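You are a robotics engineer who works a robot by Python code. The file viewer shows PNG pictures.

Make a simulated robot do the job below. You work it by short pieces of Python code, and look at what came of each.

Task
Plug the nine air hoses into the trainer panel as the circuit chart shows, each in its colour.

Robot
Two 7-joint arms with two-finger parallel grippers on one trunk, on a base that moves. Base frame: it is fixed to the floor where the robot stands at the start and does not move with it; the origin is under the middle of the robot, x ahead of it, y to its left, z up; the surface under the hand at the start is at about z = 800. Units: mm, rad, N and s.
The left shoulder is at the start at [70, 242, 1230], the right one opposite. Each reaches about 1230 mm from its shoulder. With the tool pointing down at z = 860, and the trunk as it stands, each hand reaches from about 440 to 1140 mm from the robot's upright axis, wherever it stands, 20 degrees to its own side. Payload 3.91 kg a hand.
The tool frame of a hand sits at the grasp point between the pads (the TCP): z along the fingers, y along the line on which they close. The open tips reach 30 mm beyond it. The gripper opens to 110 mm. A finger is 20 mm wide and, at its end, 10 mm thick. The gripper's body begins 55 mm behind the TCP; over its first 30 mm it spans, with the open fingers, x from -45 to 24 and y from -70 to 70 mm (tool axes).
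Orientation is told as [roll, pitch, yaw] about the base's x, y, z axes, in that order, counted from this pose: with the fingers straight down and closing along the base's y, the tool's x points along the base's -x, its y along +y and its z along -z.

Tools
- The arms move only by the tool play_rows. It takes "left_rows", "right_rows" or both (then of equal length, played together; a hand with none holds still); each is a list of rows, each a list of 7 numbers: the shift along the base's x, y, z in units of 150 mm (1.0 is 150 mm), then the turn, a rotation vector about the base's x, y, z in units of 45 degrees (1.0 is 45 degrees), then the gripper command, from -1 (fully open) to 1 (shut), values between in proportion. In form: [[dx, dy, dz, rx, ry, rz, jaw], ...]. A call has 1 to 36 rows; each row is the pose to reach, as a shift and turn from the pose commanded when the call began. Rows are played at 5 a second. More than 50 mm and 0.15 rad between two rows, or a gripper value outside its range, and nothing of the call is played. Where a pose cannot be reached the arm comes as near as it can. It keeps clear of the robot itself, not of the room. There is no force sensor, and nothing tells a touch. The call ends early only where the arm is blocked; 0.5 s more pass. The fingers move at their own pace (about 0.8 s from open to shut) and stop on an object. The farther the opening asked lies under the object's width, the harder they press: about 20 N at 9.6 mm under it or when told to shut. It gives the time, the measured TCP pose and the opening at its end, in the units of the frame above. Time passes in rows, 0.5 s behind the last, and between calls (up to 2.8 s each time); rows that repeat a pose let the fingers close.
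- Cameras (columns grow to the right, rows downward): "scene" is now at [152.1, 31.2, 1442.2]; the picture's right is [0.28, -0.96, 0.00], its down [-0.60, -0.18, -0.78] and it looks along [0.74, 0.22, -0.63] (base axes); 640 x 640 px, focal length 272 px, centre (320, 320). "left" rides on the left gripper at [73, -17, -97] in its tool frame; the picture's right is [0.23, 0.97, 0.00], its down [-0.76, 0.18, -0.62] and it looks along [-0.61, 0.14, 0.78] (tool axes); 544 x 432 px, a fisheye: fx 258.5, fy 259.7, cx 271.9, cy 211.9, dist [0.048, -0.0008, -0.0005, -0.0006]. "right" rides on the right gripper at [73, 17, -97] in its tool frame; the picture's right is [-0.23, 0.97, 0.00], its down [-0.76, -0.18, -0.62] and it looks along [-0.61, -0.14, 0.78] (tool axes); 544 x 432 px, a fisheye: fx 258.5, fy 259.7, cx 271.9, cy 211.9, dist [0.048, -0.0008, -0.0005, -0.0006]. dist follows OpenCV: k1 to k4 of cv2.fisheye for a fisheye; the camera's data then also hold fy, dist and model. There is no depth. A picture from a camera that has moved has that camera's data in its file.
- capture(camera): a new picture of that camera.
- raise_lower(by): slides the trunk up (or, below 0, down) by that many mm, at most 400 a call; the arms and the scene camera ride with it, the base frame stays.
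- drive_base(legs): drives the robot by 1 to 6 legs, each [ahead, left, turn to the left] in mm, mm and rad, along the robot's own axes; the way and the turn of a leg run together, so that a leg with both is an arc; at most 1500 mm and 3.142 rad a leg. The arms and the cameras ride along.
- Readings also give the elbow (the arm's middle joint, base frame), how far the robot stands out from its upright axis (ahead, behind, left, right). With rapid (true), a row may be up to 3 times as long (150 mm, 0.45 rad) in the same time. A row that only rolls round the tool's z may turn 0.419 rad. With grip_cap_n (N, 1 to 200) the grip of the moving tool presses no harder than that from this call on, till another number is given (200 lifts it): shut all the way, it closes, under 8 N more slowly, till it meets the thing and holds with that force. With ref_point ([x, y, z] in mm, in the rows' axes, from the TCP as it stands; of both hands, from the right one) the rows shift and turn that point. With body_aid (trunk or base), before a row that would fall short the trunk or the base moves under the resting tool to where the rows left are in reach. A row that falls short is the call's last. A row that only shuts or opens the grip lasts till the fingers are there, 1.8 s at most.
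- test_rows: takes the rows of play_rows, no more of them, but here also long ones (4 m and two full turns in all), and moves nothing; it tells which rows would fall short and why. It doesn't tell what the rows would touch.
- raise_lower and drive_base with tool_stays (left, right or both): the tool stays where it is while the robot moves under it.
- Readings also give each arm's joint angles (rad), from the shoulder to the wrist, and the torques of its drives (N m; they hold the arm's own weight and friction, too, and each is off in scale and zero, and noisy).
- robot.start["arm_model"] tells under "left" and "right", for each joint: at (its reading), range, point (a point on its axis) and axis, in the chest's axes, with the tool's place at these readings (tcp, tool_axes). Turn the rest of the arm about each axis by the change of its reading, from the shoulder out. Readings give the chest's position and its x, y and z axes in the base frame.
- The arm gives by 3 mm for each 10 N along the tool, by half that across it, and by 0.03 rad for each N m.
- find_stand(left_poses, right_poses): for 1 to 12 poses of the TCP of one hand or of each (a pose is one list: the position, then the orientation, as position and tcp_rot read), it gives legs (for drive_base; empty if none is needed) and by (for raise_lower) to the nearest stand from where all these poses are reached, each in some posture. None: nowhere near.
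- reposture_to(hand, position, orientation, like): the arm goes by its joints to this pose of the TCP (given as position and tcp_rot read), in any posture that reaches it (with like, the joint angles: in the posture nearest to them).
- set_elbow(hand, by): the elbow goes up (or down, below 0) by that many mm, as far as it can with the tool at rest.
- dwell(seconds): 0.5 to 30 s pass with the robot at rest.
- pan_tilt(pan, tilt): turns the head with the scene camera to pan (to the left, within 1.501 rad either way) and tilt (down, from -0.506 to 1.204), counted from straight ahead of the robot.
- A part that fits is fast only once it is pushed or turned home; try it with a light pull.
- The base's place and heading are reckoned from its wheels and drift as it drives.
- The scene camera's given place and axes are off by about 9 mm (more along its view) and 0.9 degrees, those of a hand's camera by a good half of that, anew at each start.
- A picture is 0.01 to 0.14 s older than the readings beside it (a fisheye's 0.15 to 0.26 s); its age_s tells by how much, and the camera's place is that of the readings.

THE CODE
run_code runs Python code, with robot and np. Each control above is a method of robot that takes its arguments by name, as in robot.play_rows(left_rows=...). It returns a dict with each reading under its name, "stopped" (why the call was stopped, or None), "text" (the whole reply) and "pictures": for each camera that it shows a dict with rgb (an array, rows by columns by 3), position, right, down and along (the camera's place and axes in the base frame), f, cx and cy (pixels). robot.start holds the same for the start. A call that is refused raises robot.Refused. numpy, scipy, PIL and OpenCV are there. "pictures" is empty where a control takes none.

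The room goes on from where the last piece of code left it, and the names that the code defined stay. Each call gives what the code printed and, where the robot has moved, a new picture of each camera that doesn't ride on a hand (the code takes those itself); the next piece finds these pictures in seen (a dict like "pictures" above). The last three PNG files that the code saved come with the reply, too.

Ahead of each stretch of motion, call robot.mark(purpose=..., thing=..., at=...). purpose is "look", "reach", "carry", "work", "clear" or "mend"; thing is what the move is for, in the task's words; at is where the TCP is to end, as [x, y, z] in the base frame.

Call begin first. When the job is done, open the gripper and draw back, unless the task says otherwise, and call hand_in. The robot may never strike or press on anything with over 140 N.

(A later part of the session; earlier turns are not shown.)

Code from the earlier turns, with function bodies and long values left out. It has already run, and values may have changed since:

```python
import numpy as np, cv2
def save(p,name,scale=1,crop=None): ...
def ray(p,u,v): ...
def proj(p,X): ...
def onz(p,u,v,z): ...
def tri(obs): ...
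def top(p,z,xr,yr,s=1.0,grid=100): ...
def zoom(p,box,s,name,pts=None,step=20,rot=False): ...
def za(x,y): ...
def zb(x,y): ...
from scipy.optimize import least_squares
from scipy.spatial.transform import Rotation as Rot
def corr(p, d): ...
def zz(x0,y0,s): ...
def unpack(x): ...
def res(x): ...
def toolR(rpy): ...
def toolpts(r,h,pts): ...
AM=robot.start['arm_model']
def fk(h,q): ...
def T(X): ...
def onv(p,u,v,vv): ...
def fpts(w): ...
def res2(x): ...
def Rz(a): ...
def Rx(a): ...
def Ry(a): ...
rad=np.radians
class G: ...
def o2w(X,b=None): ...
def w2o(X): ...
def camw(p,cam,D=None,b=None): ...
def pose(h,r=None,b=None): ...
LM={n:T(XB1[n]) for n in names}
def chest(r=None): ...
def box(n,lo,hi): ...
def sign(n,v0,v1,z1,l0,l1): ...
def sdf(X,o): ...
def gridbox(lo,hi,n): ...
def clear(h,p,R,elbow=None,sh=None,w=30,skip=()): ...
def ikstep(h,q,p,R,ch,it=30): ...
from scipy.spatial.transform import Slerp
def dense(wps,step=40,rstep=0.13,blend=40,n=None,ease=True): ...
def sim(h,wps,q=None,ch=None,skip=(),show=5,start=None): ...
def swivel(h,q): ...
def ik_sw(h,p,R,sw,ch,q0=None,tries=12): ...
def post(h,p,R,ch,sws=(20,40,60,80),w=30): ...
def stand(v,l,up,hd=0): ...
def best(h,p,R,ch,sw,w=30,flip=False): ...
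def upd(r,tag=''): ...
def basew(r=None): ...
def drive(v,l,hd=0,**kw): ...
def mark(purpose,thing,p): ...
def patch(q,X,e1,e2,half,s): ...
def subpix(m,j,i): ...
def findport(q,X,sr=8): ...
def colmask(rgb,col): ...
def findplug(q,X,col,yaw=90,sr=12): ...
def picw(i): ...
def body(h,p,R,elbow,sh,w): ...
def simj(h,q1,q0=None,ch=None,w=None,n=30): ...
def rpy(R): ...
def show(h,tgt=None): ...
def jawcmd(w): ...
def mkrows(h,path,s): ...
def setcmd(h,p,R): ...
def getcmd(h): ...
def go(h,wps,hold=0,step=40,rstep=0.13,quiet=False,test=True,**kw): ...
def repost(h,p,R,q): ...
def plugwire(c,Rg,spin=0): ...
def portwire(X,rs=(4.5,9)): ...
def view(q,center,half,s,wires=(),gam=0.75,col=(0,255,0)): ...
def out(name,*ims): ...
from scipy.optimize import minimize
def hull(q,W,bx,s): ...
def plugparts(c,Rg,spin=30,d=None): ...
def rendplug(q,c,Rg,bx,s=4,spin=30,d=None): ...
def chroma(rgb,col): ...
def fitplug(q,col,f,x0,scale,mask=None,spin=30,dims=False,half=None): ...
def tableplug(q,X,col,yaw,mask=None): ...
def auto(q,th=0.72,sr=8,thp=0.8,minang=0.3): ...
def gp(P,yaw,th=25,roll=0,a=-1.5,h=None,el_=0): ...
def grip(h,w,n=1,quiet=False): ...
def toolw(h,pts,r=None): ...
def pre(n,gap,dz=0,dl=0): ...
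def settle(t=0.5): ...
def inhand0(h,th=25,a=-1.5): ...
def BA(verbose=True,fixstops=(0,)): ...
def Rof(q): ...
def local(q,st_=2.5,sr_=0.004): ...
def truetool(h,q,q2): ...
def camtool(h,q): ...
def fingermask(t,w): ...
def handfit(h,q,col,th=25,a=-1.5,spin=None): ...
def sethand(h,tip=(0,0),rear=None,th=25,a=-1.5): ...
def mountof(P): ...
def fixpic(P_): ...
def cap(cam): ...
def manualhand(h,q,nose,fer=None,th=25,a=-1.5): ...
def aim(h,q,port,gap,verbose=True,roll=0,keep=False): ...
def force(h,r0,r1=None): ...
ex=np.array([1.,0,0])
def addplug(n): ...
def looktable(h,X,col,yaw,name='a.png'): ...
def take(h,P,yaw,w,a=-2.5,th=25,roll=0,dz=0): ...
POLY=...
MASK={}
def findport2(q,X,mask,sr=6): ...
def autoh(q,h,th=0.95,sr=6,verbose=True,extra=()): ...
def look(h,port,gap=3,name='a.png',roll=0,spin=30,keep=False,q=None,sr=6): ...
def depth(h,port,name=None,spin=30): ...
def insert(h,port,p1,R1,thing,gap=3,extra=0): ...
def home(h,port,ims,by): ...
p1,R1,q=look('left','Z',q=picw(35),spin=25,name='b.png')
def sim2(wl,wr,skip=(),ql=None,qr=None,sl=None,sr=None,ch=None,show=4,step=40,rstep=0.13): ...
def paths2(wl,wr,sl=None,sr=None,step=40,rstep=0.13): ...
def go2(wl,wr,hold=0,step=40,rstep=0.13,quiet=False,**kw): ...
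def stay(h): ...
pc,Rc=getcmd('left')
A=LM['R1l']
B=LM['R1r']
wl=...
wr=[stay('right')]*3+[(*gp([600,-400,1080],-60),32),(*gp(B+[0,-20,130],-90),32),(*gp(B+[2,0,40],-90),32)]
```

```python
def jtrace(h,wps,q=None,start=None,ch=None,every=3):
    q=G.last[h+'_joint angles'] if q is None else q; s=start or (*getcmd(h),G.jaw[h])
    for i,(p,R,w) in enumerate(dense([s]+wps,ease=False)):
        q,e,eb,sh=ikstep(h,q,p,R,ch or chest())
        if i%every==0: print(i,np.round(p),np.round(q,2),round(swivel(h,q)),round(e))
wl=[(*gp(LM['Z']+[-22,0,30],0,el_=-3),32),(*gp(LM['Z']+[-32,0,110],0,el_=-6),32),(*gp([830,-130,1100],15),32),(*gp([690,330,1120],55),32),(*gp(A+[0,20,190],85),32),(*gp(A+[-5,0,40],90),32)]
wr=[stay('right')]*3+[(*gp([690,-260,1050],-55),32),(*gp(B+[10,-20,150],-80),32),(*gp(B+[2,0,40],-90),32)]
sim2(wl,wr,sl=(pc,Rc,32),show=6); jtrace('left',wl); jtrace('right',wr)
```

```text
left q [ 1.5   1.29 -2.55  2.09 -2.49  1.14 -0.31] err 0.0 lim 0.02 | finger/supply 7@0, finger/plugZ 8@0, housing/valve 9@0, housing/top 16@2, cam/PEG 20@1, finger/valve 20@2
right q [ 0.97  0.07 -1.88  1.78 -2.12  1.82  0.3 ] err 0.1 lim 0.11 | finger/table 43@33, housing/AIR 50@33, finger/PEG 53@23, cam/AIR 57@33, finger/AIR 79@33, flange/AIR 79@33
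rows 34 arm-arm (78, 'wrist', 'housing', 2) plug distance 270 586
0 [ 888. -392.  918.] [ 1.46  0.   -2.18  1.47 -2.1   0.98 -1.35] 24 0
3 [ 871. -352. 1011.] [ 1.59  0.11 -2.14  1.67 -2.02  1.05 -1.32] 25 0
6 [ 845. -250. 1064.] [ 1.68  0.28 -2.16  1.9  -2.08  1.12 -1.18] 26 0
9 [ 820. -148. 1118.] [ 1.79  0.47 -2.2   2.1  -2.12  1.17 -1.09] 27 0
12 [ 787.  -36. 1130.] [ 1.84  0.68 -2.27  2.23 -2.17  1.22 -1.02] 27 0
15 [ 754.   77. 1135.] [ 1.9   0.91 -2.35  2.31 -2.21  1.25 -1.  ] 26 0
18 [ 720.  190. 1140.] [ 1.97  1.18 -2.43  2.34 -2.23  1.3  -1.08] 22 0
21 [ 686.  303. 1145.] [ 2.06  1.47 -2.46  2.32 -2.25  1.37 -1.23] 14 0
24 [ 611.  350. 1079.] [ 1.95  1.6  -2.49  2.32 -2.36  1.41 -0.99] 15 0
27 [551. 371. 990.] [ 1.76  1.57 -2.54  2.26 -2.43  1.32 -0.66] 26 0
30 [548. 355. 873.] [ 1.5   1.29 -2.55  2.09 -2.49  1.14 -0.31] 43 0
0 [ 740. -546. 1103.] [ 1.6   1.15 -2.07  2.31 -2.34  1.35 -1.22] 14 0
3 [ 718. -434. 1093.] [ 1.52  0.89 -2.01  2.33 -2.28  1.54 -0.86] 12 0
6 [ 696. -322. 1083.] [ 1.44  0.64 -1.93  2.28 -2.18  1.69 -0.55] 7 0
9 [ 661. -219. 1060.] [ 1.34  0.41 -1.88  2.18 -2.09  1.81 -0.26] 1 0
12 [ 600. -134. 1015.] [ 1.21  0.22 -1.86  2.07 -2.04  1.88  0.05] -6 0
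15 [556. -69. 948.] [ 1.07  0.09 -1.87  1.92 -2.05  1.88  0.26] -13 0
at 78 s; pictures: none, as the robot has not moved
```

```python
mark('clear','red air hose',wl[1][0]); grip('left',32,quiet=True)
mark('reach','red air hose',gp(A,90)[0])
go2(wl,wr,hold=2)
PL_,yl=looktable('left',A,'R',90,'a.png'); PR_,yr=looktable('right',B,'R',-90,'b.png')
```

```text
left t=86.6 p=[549.5 354.6 871.4] w=31.7 q=[ 1.2   1.35 -2.19  2.12 -2.52  1.24 -0.38] sw=34 elbow=[ 349.  571. 1402.] trunk=1471.6 err=[ 1.2 -0.8 -1.6] [ 0.04 -0.   -0.09]
right t=86.6 p=[553.5 -54.4 872.2] w=31.7 q=[ 1.14  0.02 -2.06  1.8  -1.97  1.63  0.4 ] sw=-1 elbow=[ 710. -417. 1235.] trunk=1471.6 err=[ 1.1  0.7 -0.8] [ 0.13 -0.05 -0.09]
plug [551.4 369.6 807. ] yaw 89.1 cost 0.59 moved [-1.9  0.  -0.1]
plug [549.1 -67.6 807. ] yaw -90.2 cost 0.58 moved [-1.3  1.7 -0.1]
at 87 s; pictures: scene, a.png, b.png
```

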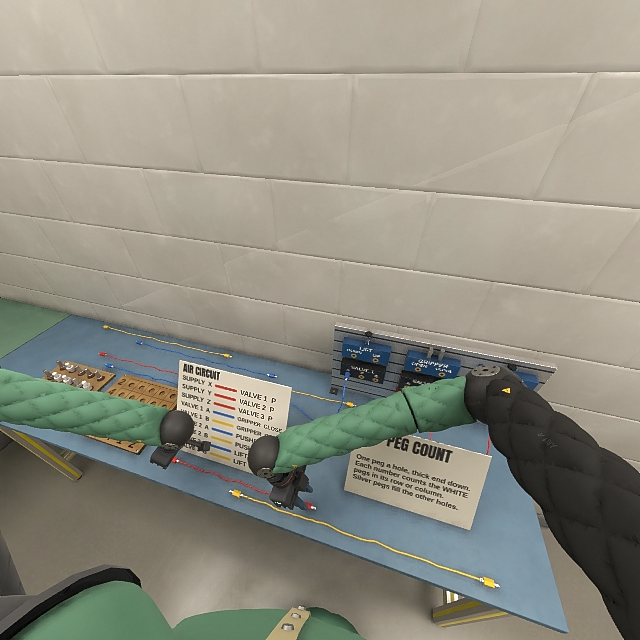

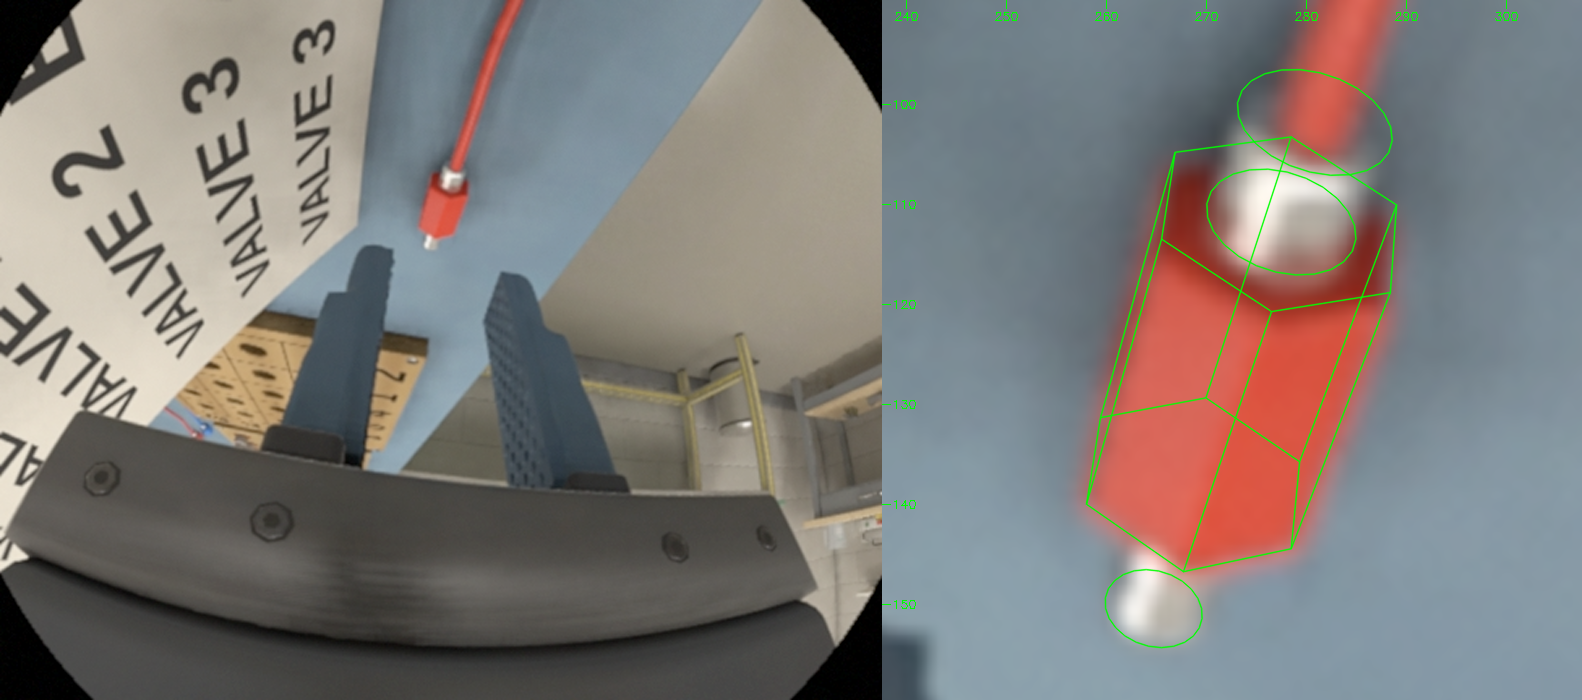

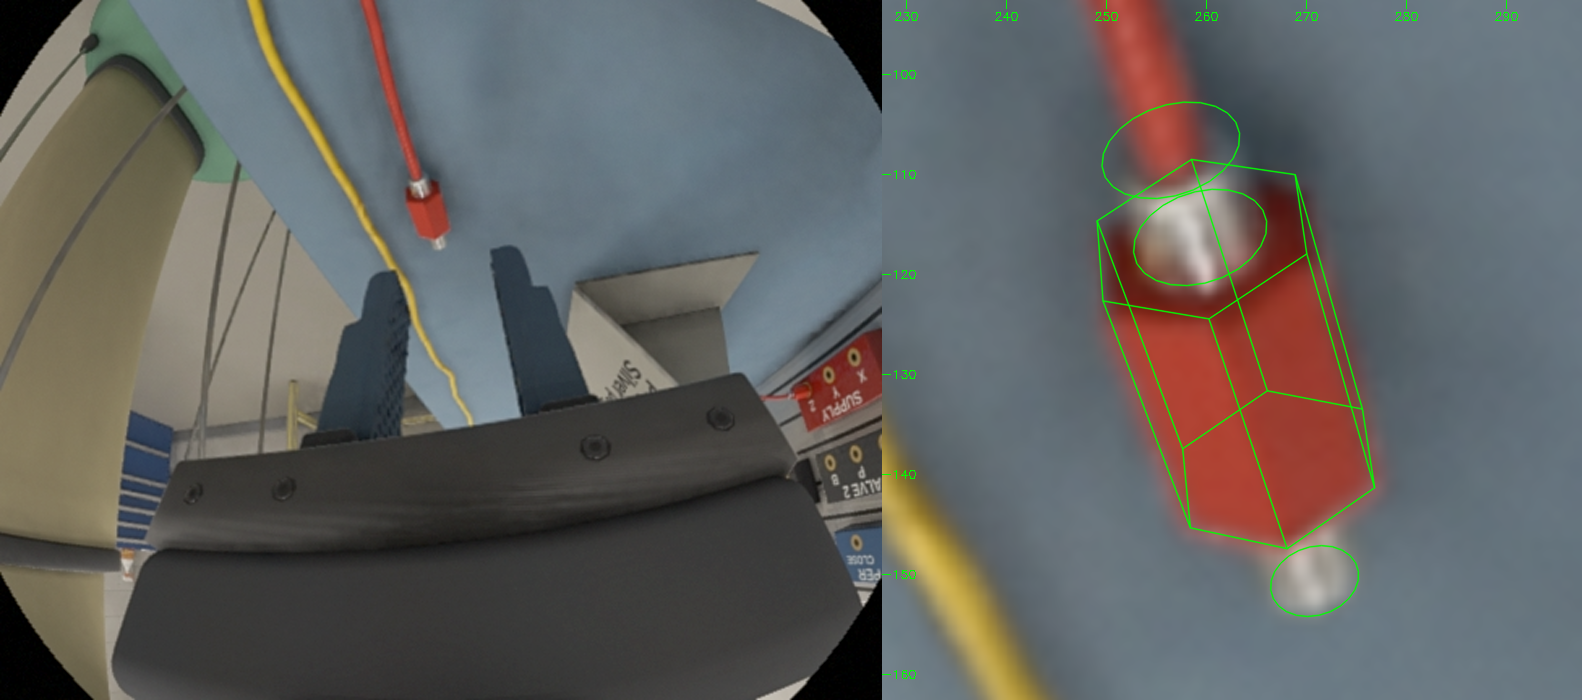

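```python
q=picw(len(G.pics)-1); print('yellow hose',np.round(onz(q,375/1.621,240/1.621,802)),np.round(onz(q,345/1.621,190/1.621,802)))
G.still-={'R1l','R1r'}
def grip2(wl,wr,n=1):
    r=upd(robot.play_rows(left_rows=[[0,0,0,0,0,0,jawcmd(wl)]]*n,right_rows=[[0,0,0,0,0,0,jawcmd(wr)]]*n),'grip'); G.jaw.update(left=wl,right=wr)
    print('widths',r['left_gripper_width'],r['right_gripper_width']); return r
def take2(Pl,yl,wl,Pr,yr,wr,n=2):
    a=gp(Pl,yl,a=-2.5); b=gp(Pr,yr,a=-2.5)
    go2([(a[0]+[0,0,10],a[1],wl),(*a,wl,0.4)],[(b[0]+[0,0,10],b[1],wr),(*b,wr,0.4)]); r=grip2(0,0,n)
    assert all(13.5<r[h+'_gripper_width']<16.5 for h in('left','right'))
take2([551,369.8,807],89.5,28,[551,-68.6,807],-90,28)
wl=[(*gp([545,335,880],90),0),(*gp([550,100,950],50),0),(*gp([620,-30,1060],15),0),(*gp([740,-60,1160],0),0),(*gp([850,-110,1150],0),0)]
wr=[(*gp([550,-80,880],-90),0),(*gp([560,-260,950],-50),0),(*gp([630,-350,1080],-15),0),(*gp([750,-380,1170],0),0),(*gp([850,-400,1170],0),0)]
ql,qr,sl,sr=sim2(wl,wr)
wl2=[(*gp(pre('1P',35,30),0),0),(*gp(pre('1P',25),0),0),(*gp(pre('1P',8),0),0,0.5)]
wr2=[(*gp([860,-380,1030],0),0),(*gp([865,-370,1010],0),0),(*gp([865,-370,1010],0),0)]
ql,qr,sl,sr=sim2(wl2,wr2,ql=ql,qr=qr,sl=sl,sr=sr)
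print(swivel('left',ql),swivel('right',qr))
```

```text
yellow hose [521. -85. 802.] [520. -52. 802.]
left t=87.6 p=[551.5 353.2 833.5] w=28.7 q=[ 1.14  1.3  -2.19  2.05 -2.54  1.2  -0.34] sw=37 elbow=[ 370.  558. 1380.] trunk=1471.6 err=[ 0.7 -1.5  0.6] [ 0.21 -0.   -0.05]
right t=87.6 p=[549.9 -53.7 832. ] w=28.8 q=[ 1.1   0.   -2.1   1.74 -2.    1.59  0.39] sw=-2 elbow=[ 696. -410. 1212.] trunk=1471.6 err=[-1.1 -0.2 -0.9] [ 0.02 -0.05 -0.09]
widths 14.7 14.9
left q [ 1.69  0.66 -1.97  2.13 -2.13  1.24 -1.52] err 9.8 lim 0.0 | finger/table 14@0, housing/AIR 16@0, finger/AIR 19@0, finger/AIRfoot 20@0
right q [ 2.15  0.68 -2.52  2.2  -2.07  0.83 -1.49] err 12.4 lim 0.0 | finger/table 14@0, housing/AIR 42@0, cam/AIR 44@0, flange/AIR 67@0
rows 22 arm-arm (82, 'cam', 'cam', 6) plug distance 291 428
left q [ 1.43  0.5  -2.06  1.84 -2.36  1.08 -1.47] err 0.3 lim 0.39 | finger/valve 22@7, finger/plug1A 22@6, housing/top 26@7, cam/PEG 32@6
right q [ 1.84  0.57 -2.5   2.04 -2.34  0.81 -1.27] err 0.1 lim 0.05 | finger/top 51@6, finger/valve 55@6, housing/top 58@6, housing/gadget 59@6
rows 8 arm-arm (103, 'wrist', 'housing', 6) plug distance 237 287
16.343227787829548 39.812483520716576
at 89 s; pictures: scene
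```

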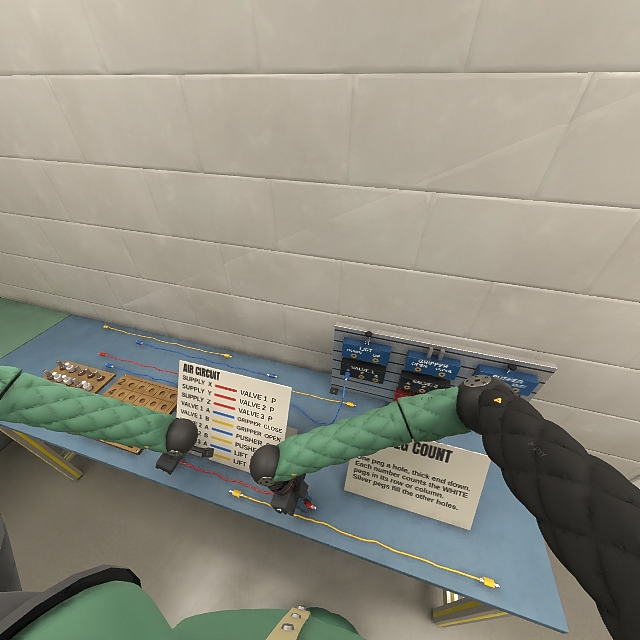

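```python
wl=[(*gp([545,335,880],90),0),(*gp([575,80,945],55),0),(*gp([680,-50,1060],20),0),(*gp([770,-80,1160],0),0),(*gp([850,-110,1150],0),0)]
wr=[(*gp([550,-80,880],-90),0),(*gp([590,-270,950],-55),0),(*gp([680,-360,1080],-20),0),(*gp([770,-390,1170],0),0),(*gp([850,-400,1170],0),0)]
sim2(wl+wl2,wr+wr2,step=36)
mark('carry','red air hose',gp(pre('1P',-13),0)[0])
go2(wl+wl2,wr+wr2,hold=3,step=38)
sethand('left',(0,-0.7),a=-2); sethand('right',(-0.4,-1.0),a=-1.5)
p1,R1,q=look('left','1P')
s=cap('scene'); zoom(s,(230,280,560,500),4.5,'b.png');
```

```text
left q [ 1.43  0.5  -2.05  1.84 -2.36  1.08 -1.47] err 0.2 lim 0.09 | finger/table 13@0, housing/AIR 15@0, finger/AIR 18@0, finger/AIRfoot 19@0
right q [ 1.81  0.6  -2.46  2.04 -2.34  0.84 -1.31] err 0.1 lim 0.07 | finger/table 13@0, housing/AIR 41@0, cam/AIR 44@0, finger/top 51@28
rows 30 arm-arm (67, 'cam', 'cam', 9) plug distance 237 429
left t=95.7 p=[ 879.7 -144.7  967.8] w=14.8 q=[ 1.43  0.52 -2.05  1.87 -2.38  1.09 -1.45] sw=16 elbow=[ 697.  287. 1390.] trunk=1471.5 err=[ 0.5 -0.7 -0.5] [0.16 0.08 0.2 ]
right t=95.7 p=[ 852.3 -370.9 1034.3] w=14.9 q=[ 1.6   0.76 -2.15  2.06 -2.36  1.03 -1.51] sw=21 elbow=[ 639. -788. 1464.] trunk=1471.5 err=[ 1.4 -0.9 -1.6] [ 0.21 -0.04 -0.06]
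left 42 1B:0.98/1.0[ 2.1 -0.1] 1P:0.98/0.4[ 2.1 -0.1] 2A:0.99/1.0[ 2.3 -0. ] X:0.98/1.0[2.5 0.6] Y:0.97/1.0[2.6 0.6]
5 ports rms 0.07; seen-cmd [ 0.5 -2.2  0.5] [0.1 0.2 0.1]; tip-port [-7.  -2.1 -0.3]; axis deg [ 0.1 -0.2]
at 96 s; pictures: scene, a.png, b.png
```

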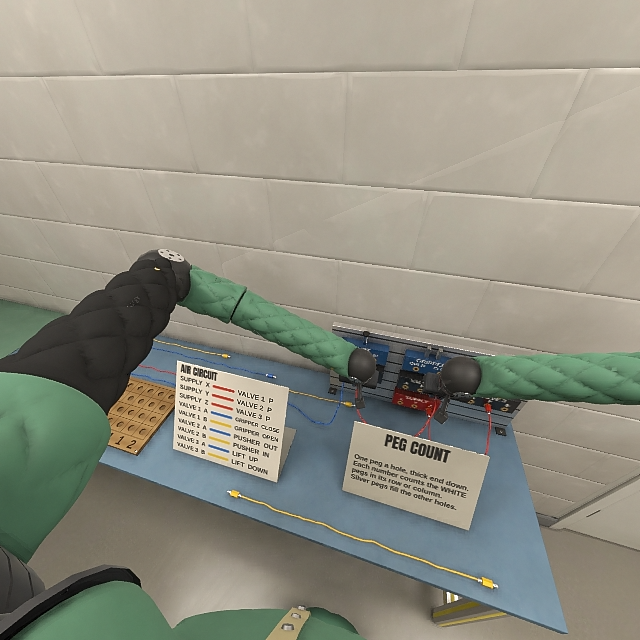

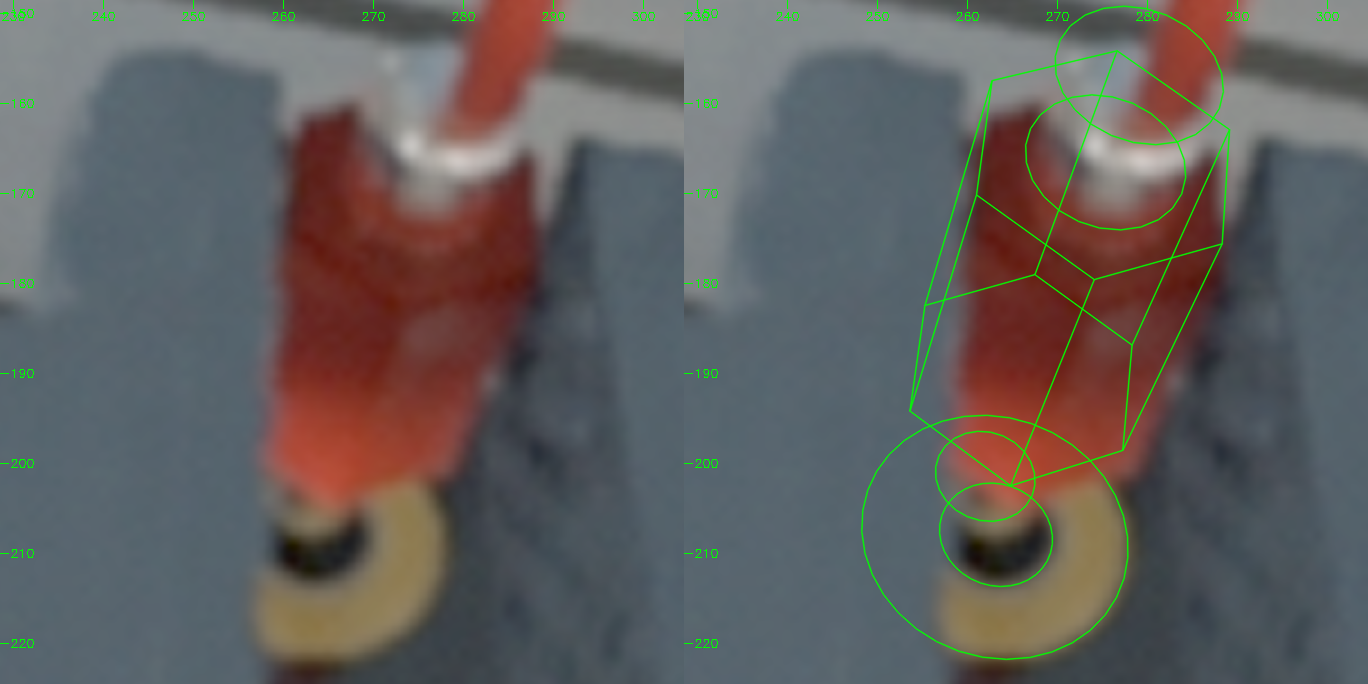

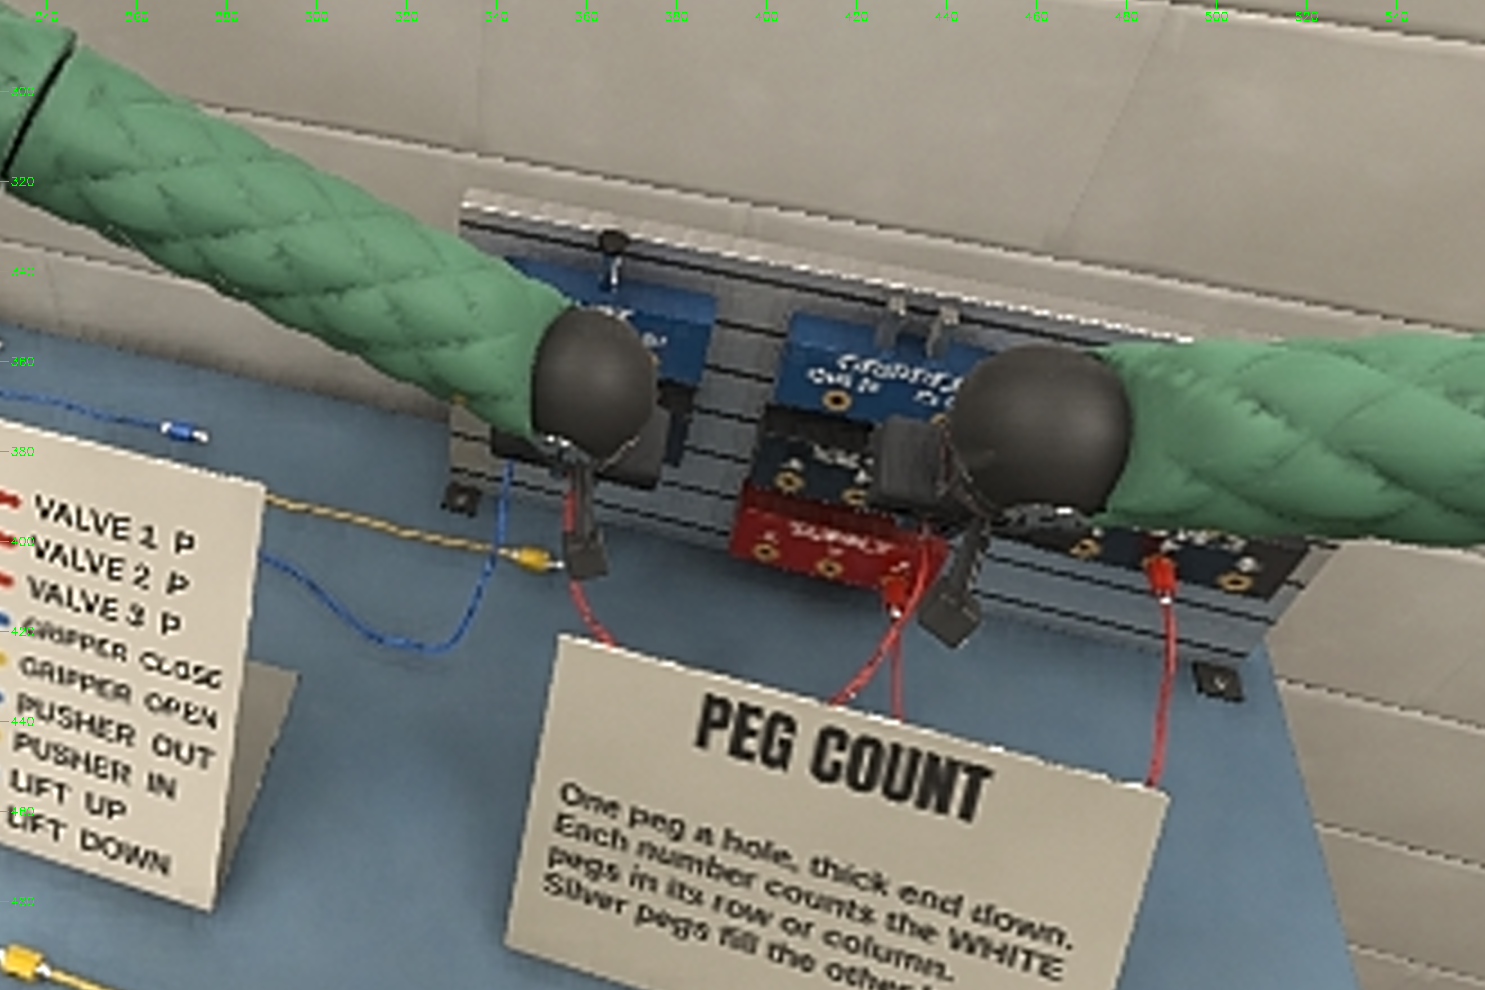

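```python
def ptsfit(h,q,fer=None,rear=None,front=None,nose=None,up0=-0.9):
    t=camtool(h,q); c0,Rp=inhand0(h,25,0)
    def pts(x):
        c=c0+Rp@x[:3]; R=Rp@Rz(rad(x[3]))@Ry(-rad(x[4])); sp=rad(x[5]); k=np.array([0,-np.sin(sp),np.cos(sp)])*7.5
        return c,R,[c+R@[-18.5,0,4.3],c+R@([-11.9,0,0]+k),c+R@([11.2,0,0]+k),c+R@[24,0,3.2]]
    def f(x):
        r=[]
        for X,uv,su in zip(pts(x)[2],(fer,rear,front,nose),(1.0,0.7,0.7,1.2)):
            if uv is not None: r+=list((proj(t,X)-uv)/[su,0.5])
        return np.r_[r,(x[0]-2)/2.5,(x[1]-(0.1 if h=='left' else -0.4))/0.3,(x[2]-up0)/0.8,x[3]/1.,x[4]/1.5,x[5]/15]
    r=least_squares(f,[2,0,-1,0,0,0]); c,R,_=pts(r.x); G.hand[h]=(c,R); G.spin=30+r.x[5]
    print('fwd,side,up,yaw,pitch,spin',np.round(r.x,1),'cost',round(r.cost,1))
ptsfit('left',picw(35),(280,161.7),(277,175.7),(267.5,201),(263.5,204.3))
ptsfit('right',picw(14),(269.6,161.9),(273.2,174.6),(280,195),(282.2,198.8))
ptsfit('right',picw(26),(270,163.3),(273.5,176.3),(281.7,196.5))
sethand('right',(-0.4,-1.0),a=-1.5)
q=picw(42); ptsfit('left',q,(277.7,168.5),(274,183),(265.7,205.3),(263.7,208.3))
p1,R1,q=look('left','1P',q=q,spin=G.spin,name='b.png')
insert('left','1P',p1,R1,'red air hose')
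```

```text
fwd,side,up,yaw,pitch,spin [ 0.   0.3 -1.   0.4  0.2 -4.5] cost 1.7
fwd,side,up,yaw,pitch,spin [ 0.6 -0.5 -1.1 -0.5 -0.6  0.3] cost 1.1
fwd,side,up,yaw,pitch,spin [ 1.9 -0.4 -0.8  0.3 -0.  -0.7] cost 1.0
fwd,side,up,yaw,pitch,spin [ 3.9  0.3 -0.1  0.9 -0.7 -2.2] cost 3.3
left 42 1B:0.98/1.0[ 2.1 -0.1] 1P:0.98/0.4[ 2.1 -0.1] 2A:0.99/1.0[ 2.3 -0. ] X:0.98/1.0[2.5 0.6] Y:0.97/1.0[2.6 0.6]
5 ports rms 0.07; seen-cmd [ 0.5 -2.2  0.5] [0.1 0.2 0.1]; tip-port [-5.1 -1.4 -0. ]; axis deg [ 1.  -0.8]
4 ports rms 0.06; seen-cmd [-3.6 -1.6  0.6] [ 0.2  0.3 -0.2]; tip-port [ 4.8  0.4 -0. ]; axis deg [-0.6 -0.1]
  force [4.9 2.  1. ]
4 ports rms 0.04; seen-cmd [-6.5 -1.9  0.9] [ 0.2  0.9 -0.1]; tip-port [13.2  0.2 -0.1]; axis deg [-0.5 -0.7]
  force [19.2 -0.2 -0.3]
4 ports rms 0.05; seen-cmd [ 1.5 -1.9  0.3] [ 0.2 -0.2 -0. ]; tip-port [13.   0.2  0.1]; axis deg [-0.4  0.3]
  pull [-5.5  0.3 -1.7] moved -0.15 w 14.6
at 100 s; pictures: scene, b.png, a.png
```

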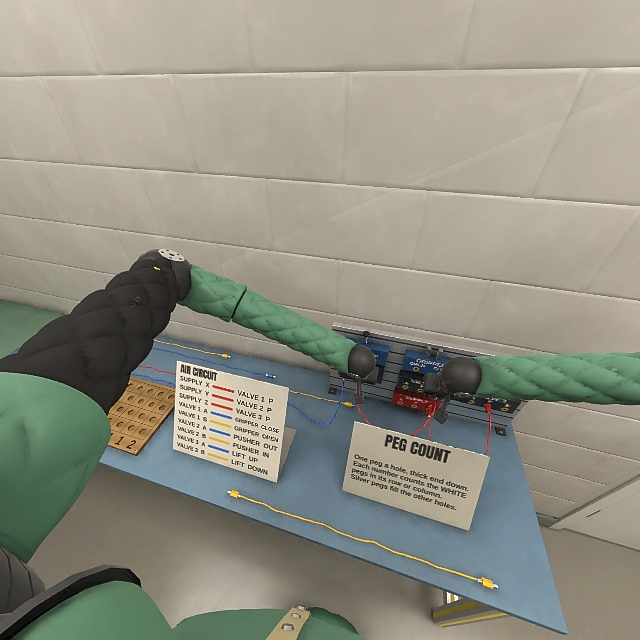

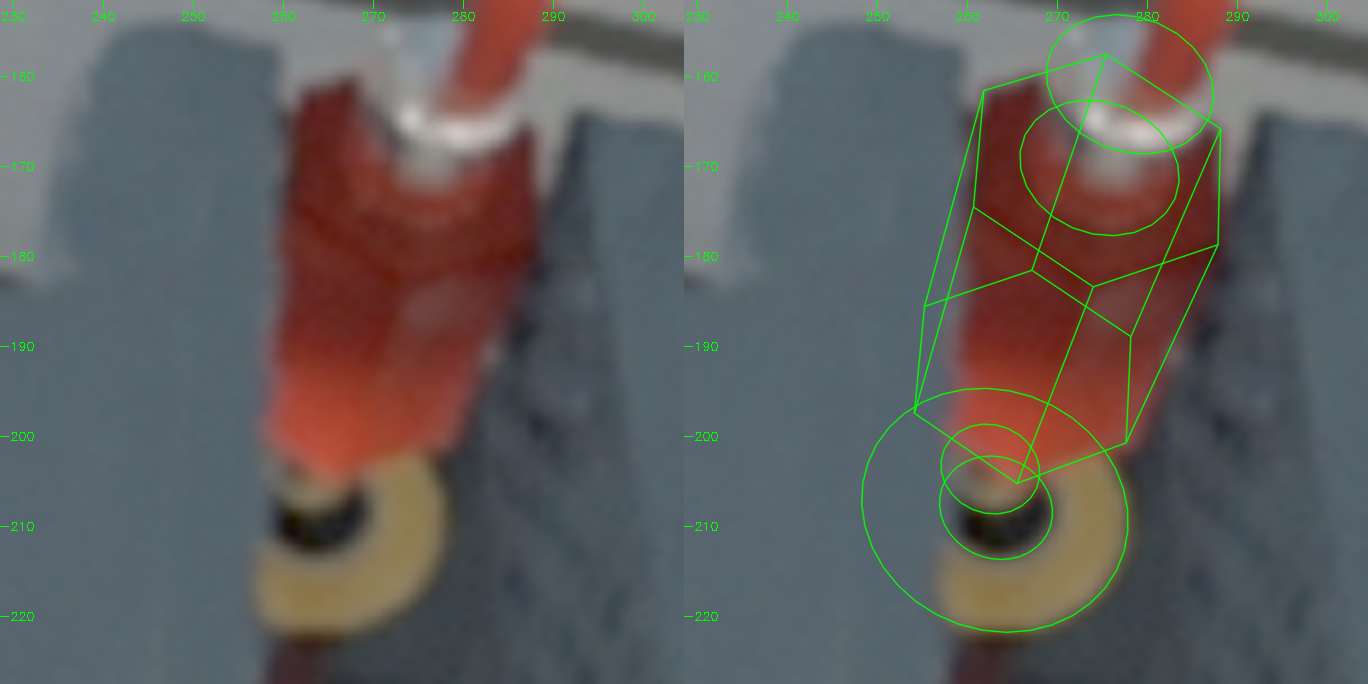

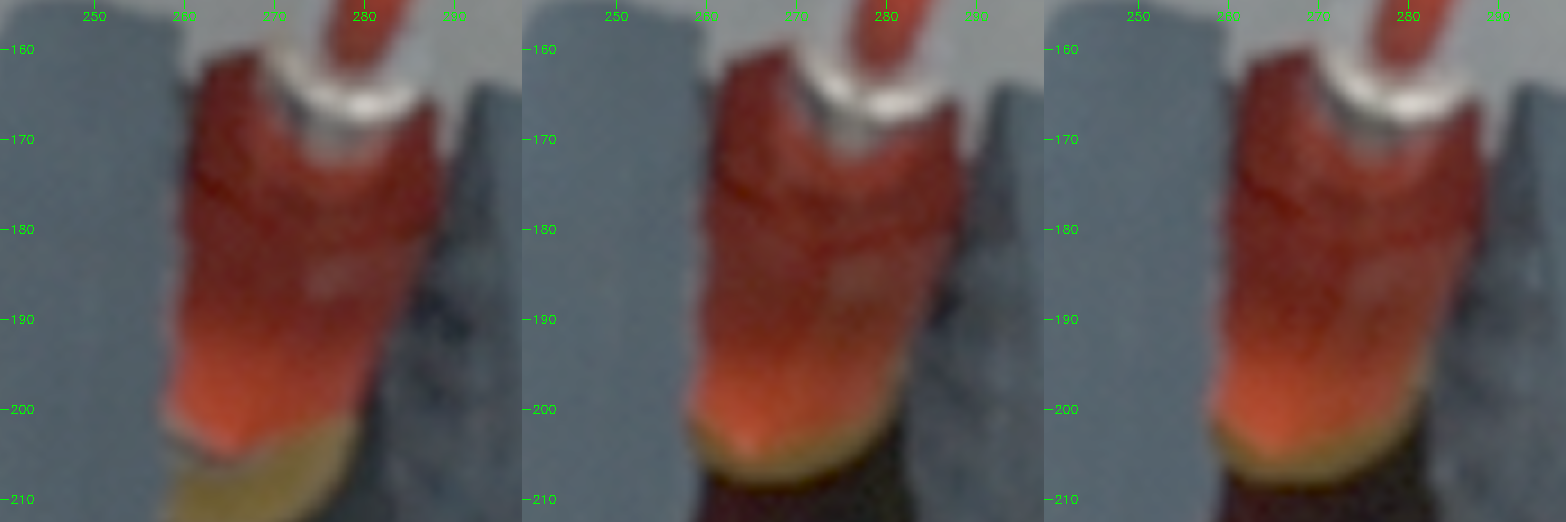

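```python
addplug('1P'); pc,Rc=getcmd('left')
wl=[(pc-45*Rc[:,2],Rc,32),(*gp([835,-60,1080],10),32),(*gp([810,60,1130],30),32),(*gp([810,60,1130],30),32),(*gp([810,60,1130],30),32)]
wr=[stay('right'),(*gp([872,-335,980],0,el_=-4),0),(*gp(pre('X',10,75),0,el_=-9),0),(*gp(pre('X',9,15),0,el_=-9),0),(*gp(pre('X',8),0),0,0.5)]
sim2(wl,wr,sl=(pc,Rc,32),step=30,skip=[('finger','plug1P')])
mark('clear','red air hose',wl[-1][0]); grip('left',32,quiet=True)
mark('carry','red air hose',gp(pre('X',-13),0)[0])
go2(wl,wr,hold=3,step=30)
p1,R1,q=look('right','X')
zoom(q,(0,0,544,432),2,'b.png');
```

```text
left q [ 1.66  0.95 -2.    2.24 -2.19  1.4  -1.2 ] err 0.1 lim 0.27 | finger/valve 9@0, finger/plug1A 11@0, housing/top 14@0, housing/gadget 34@1
right q [ 1.37  0.52 -2.15  1.76 -2.48  0.95 -1.41] err 0.3 lim 0.39 | housing/valve 14@12, housing/top 18@10, cam/PEG 21@12, finger/supply 23@16
rows 17 arm-arm (108, 'wrist', 'housing', 0) plug distance 233 458
left t=105.9 p=[ 798.5   52.4 1155.7] w=31.8 q=[ 1.68  0.94 -2.    2.26 -2.18  1.4  -1.19] sw=14 elbow=[ 570.  462. 1494.] trunk=1470.5 err=[ 0.8 -0.5 -0.2] [-0.3   0.11 -0.23]
right t=105.9 p=[ 879.  -297.   878.7] w=14.9 q=[ 1.37  0.54 -2.15  1.78 -2.48  0.96 -1.41] sw=20 elbow=[ 692. -686. 1353.] trunk=1470.5 err=[ 0.5 -0.9  0.4] [ 0.05  0.13 -0.08]
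right 47 3A:0.99/1.0[0.7 0.4] X:0.99/0.3[0.1 1.3] Y:0.98/0.6[0.1 1. ]
3 ports rms 0.10; seen-cmd [-0.6 -0.6 -0.4] [-0.1  0.1 -0. ]; tip-port [-8.6 -1.  -1.4]; axis deg [-0.  -0.1]
at 106 s; pictures: scene, a.png, b.png
```

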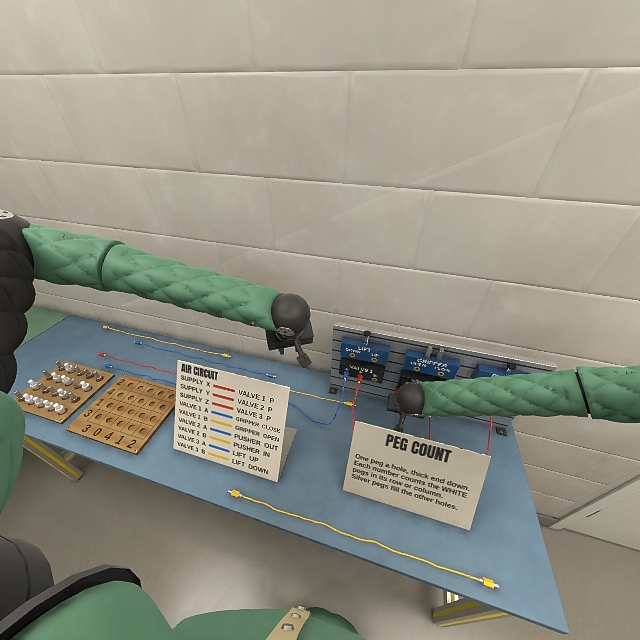

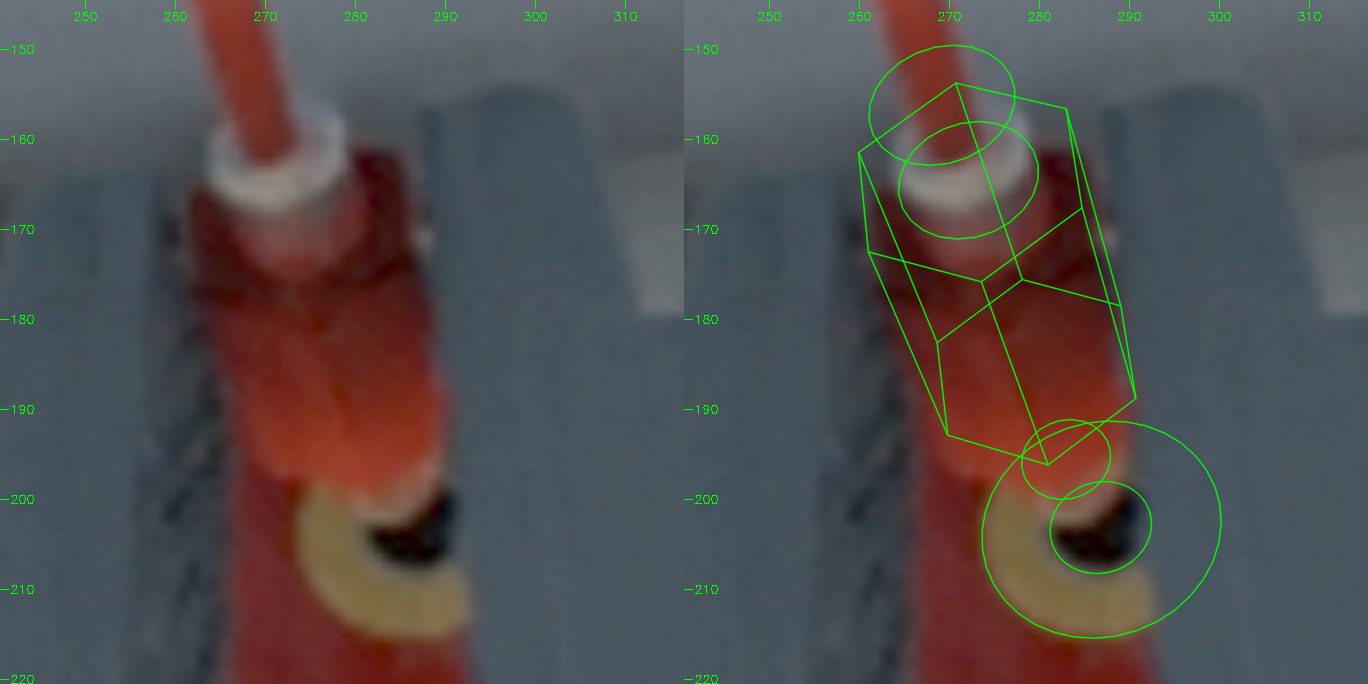

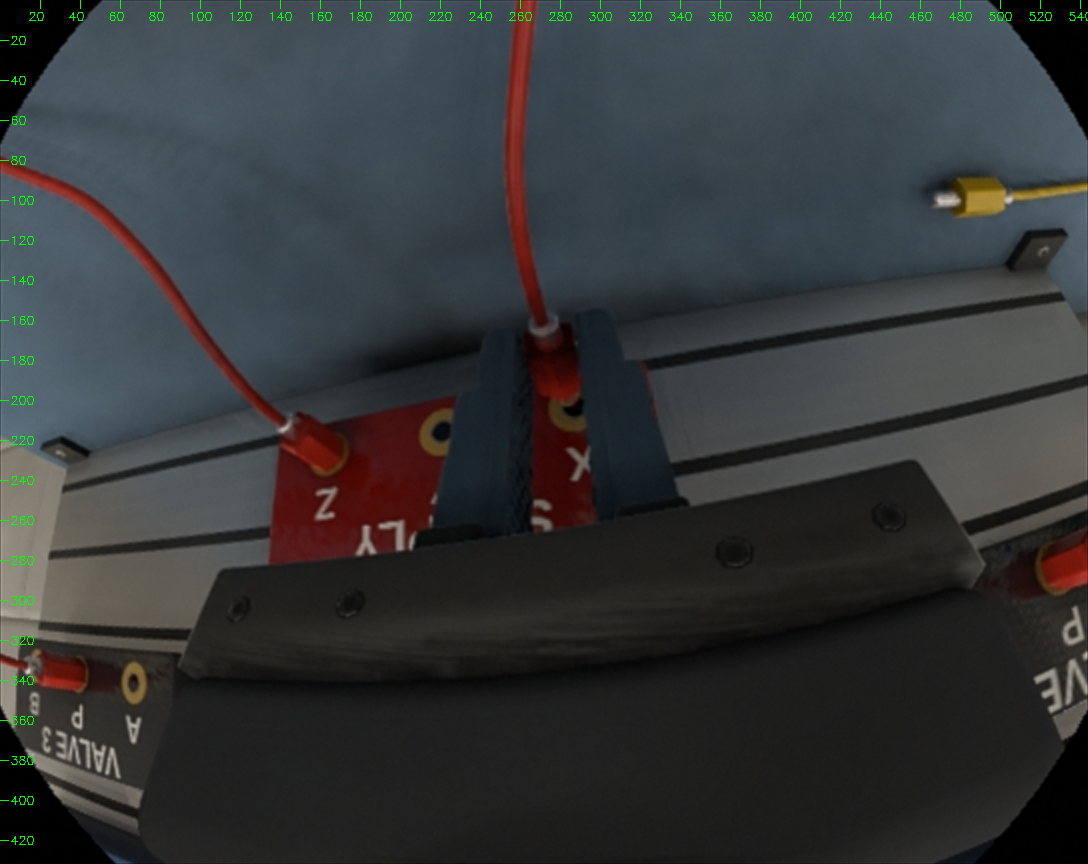

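```python
ptsfit('right',q,(271.5,168.0),None,(282.7,200),(285,203))
p1,R1,q=look('right','X',q=q,spin=G.spin,name='b.png')
insert('right','X',p1,R1,'red air hose')
```

```text
fwd,side,up,yaw,pitch,spin [ 5.1 -0.4 -0.4  0.2 -0.  -1.7] cost 1.2
right 47 3A:0.99/1.0[0.7 0.4] X:0.99/0.3[0.1 1.3] Y:0.98/0.6[0.1 1. ]
3 ports rms 0.10; seen-cmd [-0.6 -0.6 -0.4] [-0.1  0.1 -0. ]; tip-port [-5.  -0.9 -0.8]; axis deg [ 0.2 -0.1]
2 ports rms 0.01; seen-cmd [-3.5 -0.2 -0.7] [-0.2  0.3 -0. ]; tip-port [ 5.9  0.3 -0.5]; axis deg [-0.3 -0.2]
  force [ 4.  -0.3  2.2]
2 ports rms 0.01; seen-cmd [-6.7 -0.3 -0.4] [-0.   0.7 -0. ]; tip-port [14.1  0.3 -0.5]; axis deg [-0.3 -0.6]
  force [15.9  2.1 -2.3]
2 ports rms 0.01; seen-cmd [ 0.5 -0.3 -0.8] [-0.1  0.1 -0.1]; tip-port [14.2  0.2 -0.5]; axis deg [-0.4 -0. ]
  pull [-0.1  1.9  0.4] moved 0.1 w 14.9
at 110 s; pictures: scene, b.png, a.png
```

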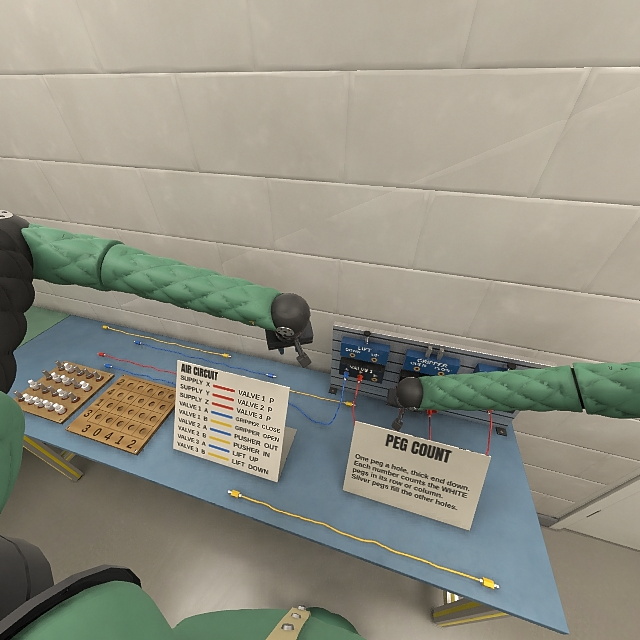

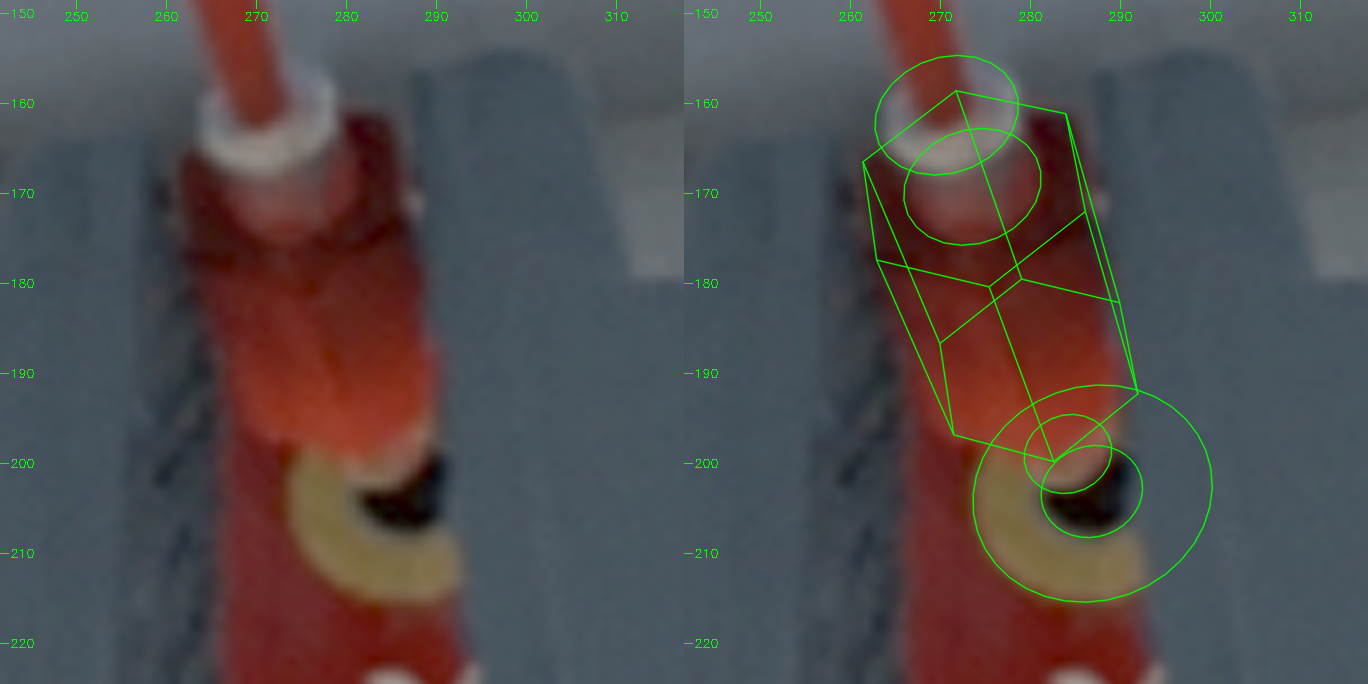

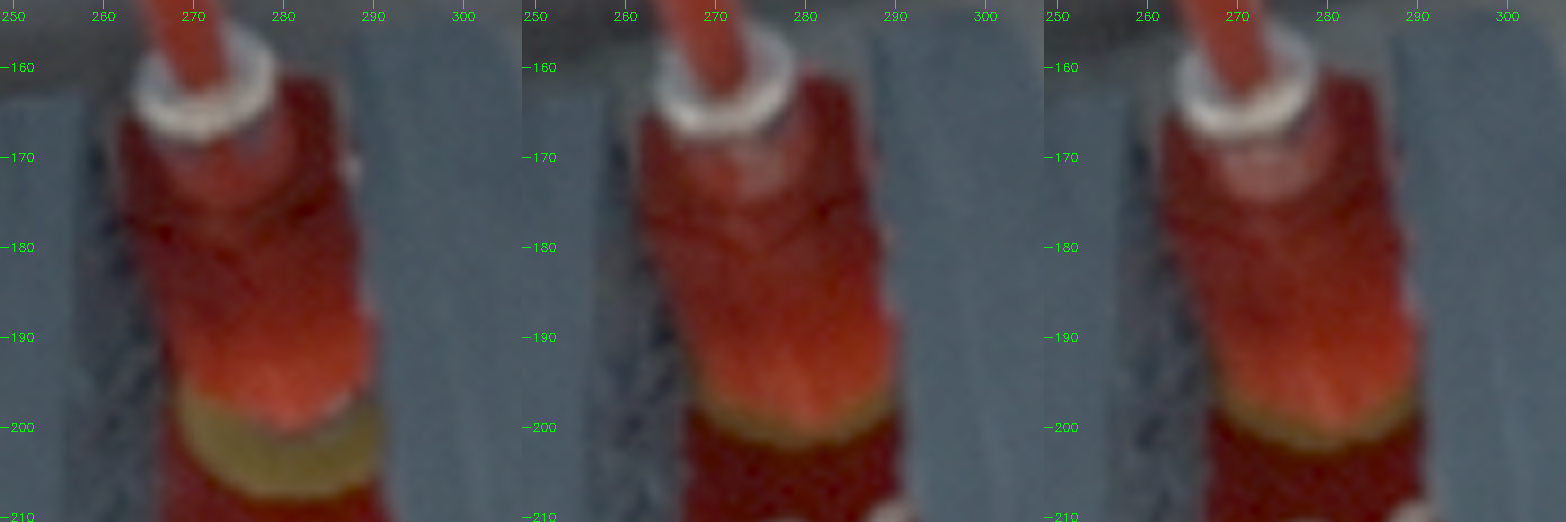

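```python
pc,Rc=getcmd('right'); go('right',[(pc-1.7*ex,Rc,0)],step=4,hold=2,quiet=True)
tip,dv_,im=depth('right','X'); print(force('right',G.r0)[0]); addplug('X'); assert tip[0]>13.7
def home(h,port,ims,by):
    pc,Rc=getcmd(h); r0=G.r0
    go(h,[(pc+by*ex,Rc,0)],step=4.5,hold=3,quiet=True)
    tip,dv,im=depth(h,port); ims.append(im); F=force(h,r0)[0]; print('  force',F)
    if F[0]<14:
        pc,Rc=getcmd(h); go(h,[(pc+2.5*ex,Rc,0)],step=4.5,hold=3,quiet=True)
        tip,dv,im=depth(h,port); ims[-1]=im; F=force(h,r0)[0]; print('  force',F)
    pc,Rc=getcmd(h); back=np.clip(G.dv0[0]-dv[0],4,9)+2.1
    go(h,[(pc-back*ex,Rc,0)],step=4.5,hold=2,quiet=True)
    tip2,dv,im=depth(h,port); ims.append(im); print('  pull',force(h,r0)[0],'moved',round(tip2[0]-tip[0],2),'w',G.last[h+'_gripper_width'])
    out('a.png',*ims); return True
_look=look
def look(h,port,**k):
    p1,R1,q=_look(h,port,**k); G.dv0=truetool(h,q,local(q))[0]-getcmd(h)[0]; return p1,R1,q
pc,Rc=getcmd('right'); B=LM['Y1r']
wr=[(*gp(LM['X']+[-24,0,30],0,el_=-3),32),(*gp(LM['X']+[-34,0,110],0,el_=-6),32),(*gp([830,-370,1070],-15),32),(*gp([660,-520,1060],-60),32),(*gp(B+[10,-5,130],-88),32),(*gp(B+[0,0,40],-90),32)]
wl=[stay('left')]*2+[(*gp([810,100,1130],36),32),(*gp([810,200,1130],50),32),(*gp([810,270,1130],60),32),(*gp([810,270,1130],60),32)]
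sim2(wl,wr,sr=(pc,Rc,32),skip=[('finger','plugX')])
mark('clear','red air hose',wr[1][0]); grip('right',32,quiet=True)
mark('reach','yellow air hose',gp(B,-90)[0])
go2(wl,wr,hold=2)
P,yw=looktable('right',B,'Y',-90)
```

```text
2 ports rms 0.00; seen-cmd [ 2.3 -0.4 -1.1] [-0.1 -0.1 -0.2]; tip-port [14.3  0.1 -0.6]; axis deg [-0.4  0.2]
[-3.7  0.9  1. ]
left q [ 1.7   1.22 -2.02  2.13 -2.12  1.45 -1.1 ] err 0.2 lim 0.27 | finger/AIR 77@17, housing/AIR 128@14, cam/AIR 135@12, finger/plate 145@0
right q [ 1.14  0.94 -2.21  2.25 -2.46  1.52  0.08] err 0.3 lim 0.09 | finger/supply 10@0, housing/valve 12@0, housing/top 18@2, cam/PEG 18@1
rows 21 arm-arm (218, 'housing', 'wrist', 2) plug distance 405 888
left t=116.7 p=[ 803.5  258.  1154.3] w=31.8 q=[ 1.7   1.22 -2.02  2.13 -2.12  1.45 -1.09] sw=13 elbow=[ 436.  541. 1483.] trunk=1472.7 err=[ 0.6  0.2 -1.6] [-0.14  0.14 -0.43]
right t=116.7 p=[ 519.  -512.8  872.3] w=31.9 q=[ 1.14  0.94 -2.21  2.26 -2.46  1.51  0.07] sw=19 elbow=[ 527. -859. 1309.] trunk=1472.7 err=[-0.7 -1.7 -0.6] [0.13 0.16 0.27]
plug [ 519.6 -523.3  807. ] yaw -90.4 cost 0.65 moved [-0.2  2.   0. ]
at 117 s; pictures: scene, a.png
```

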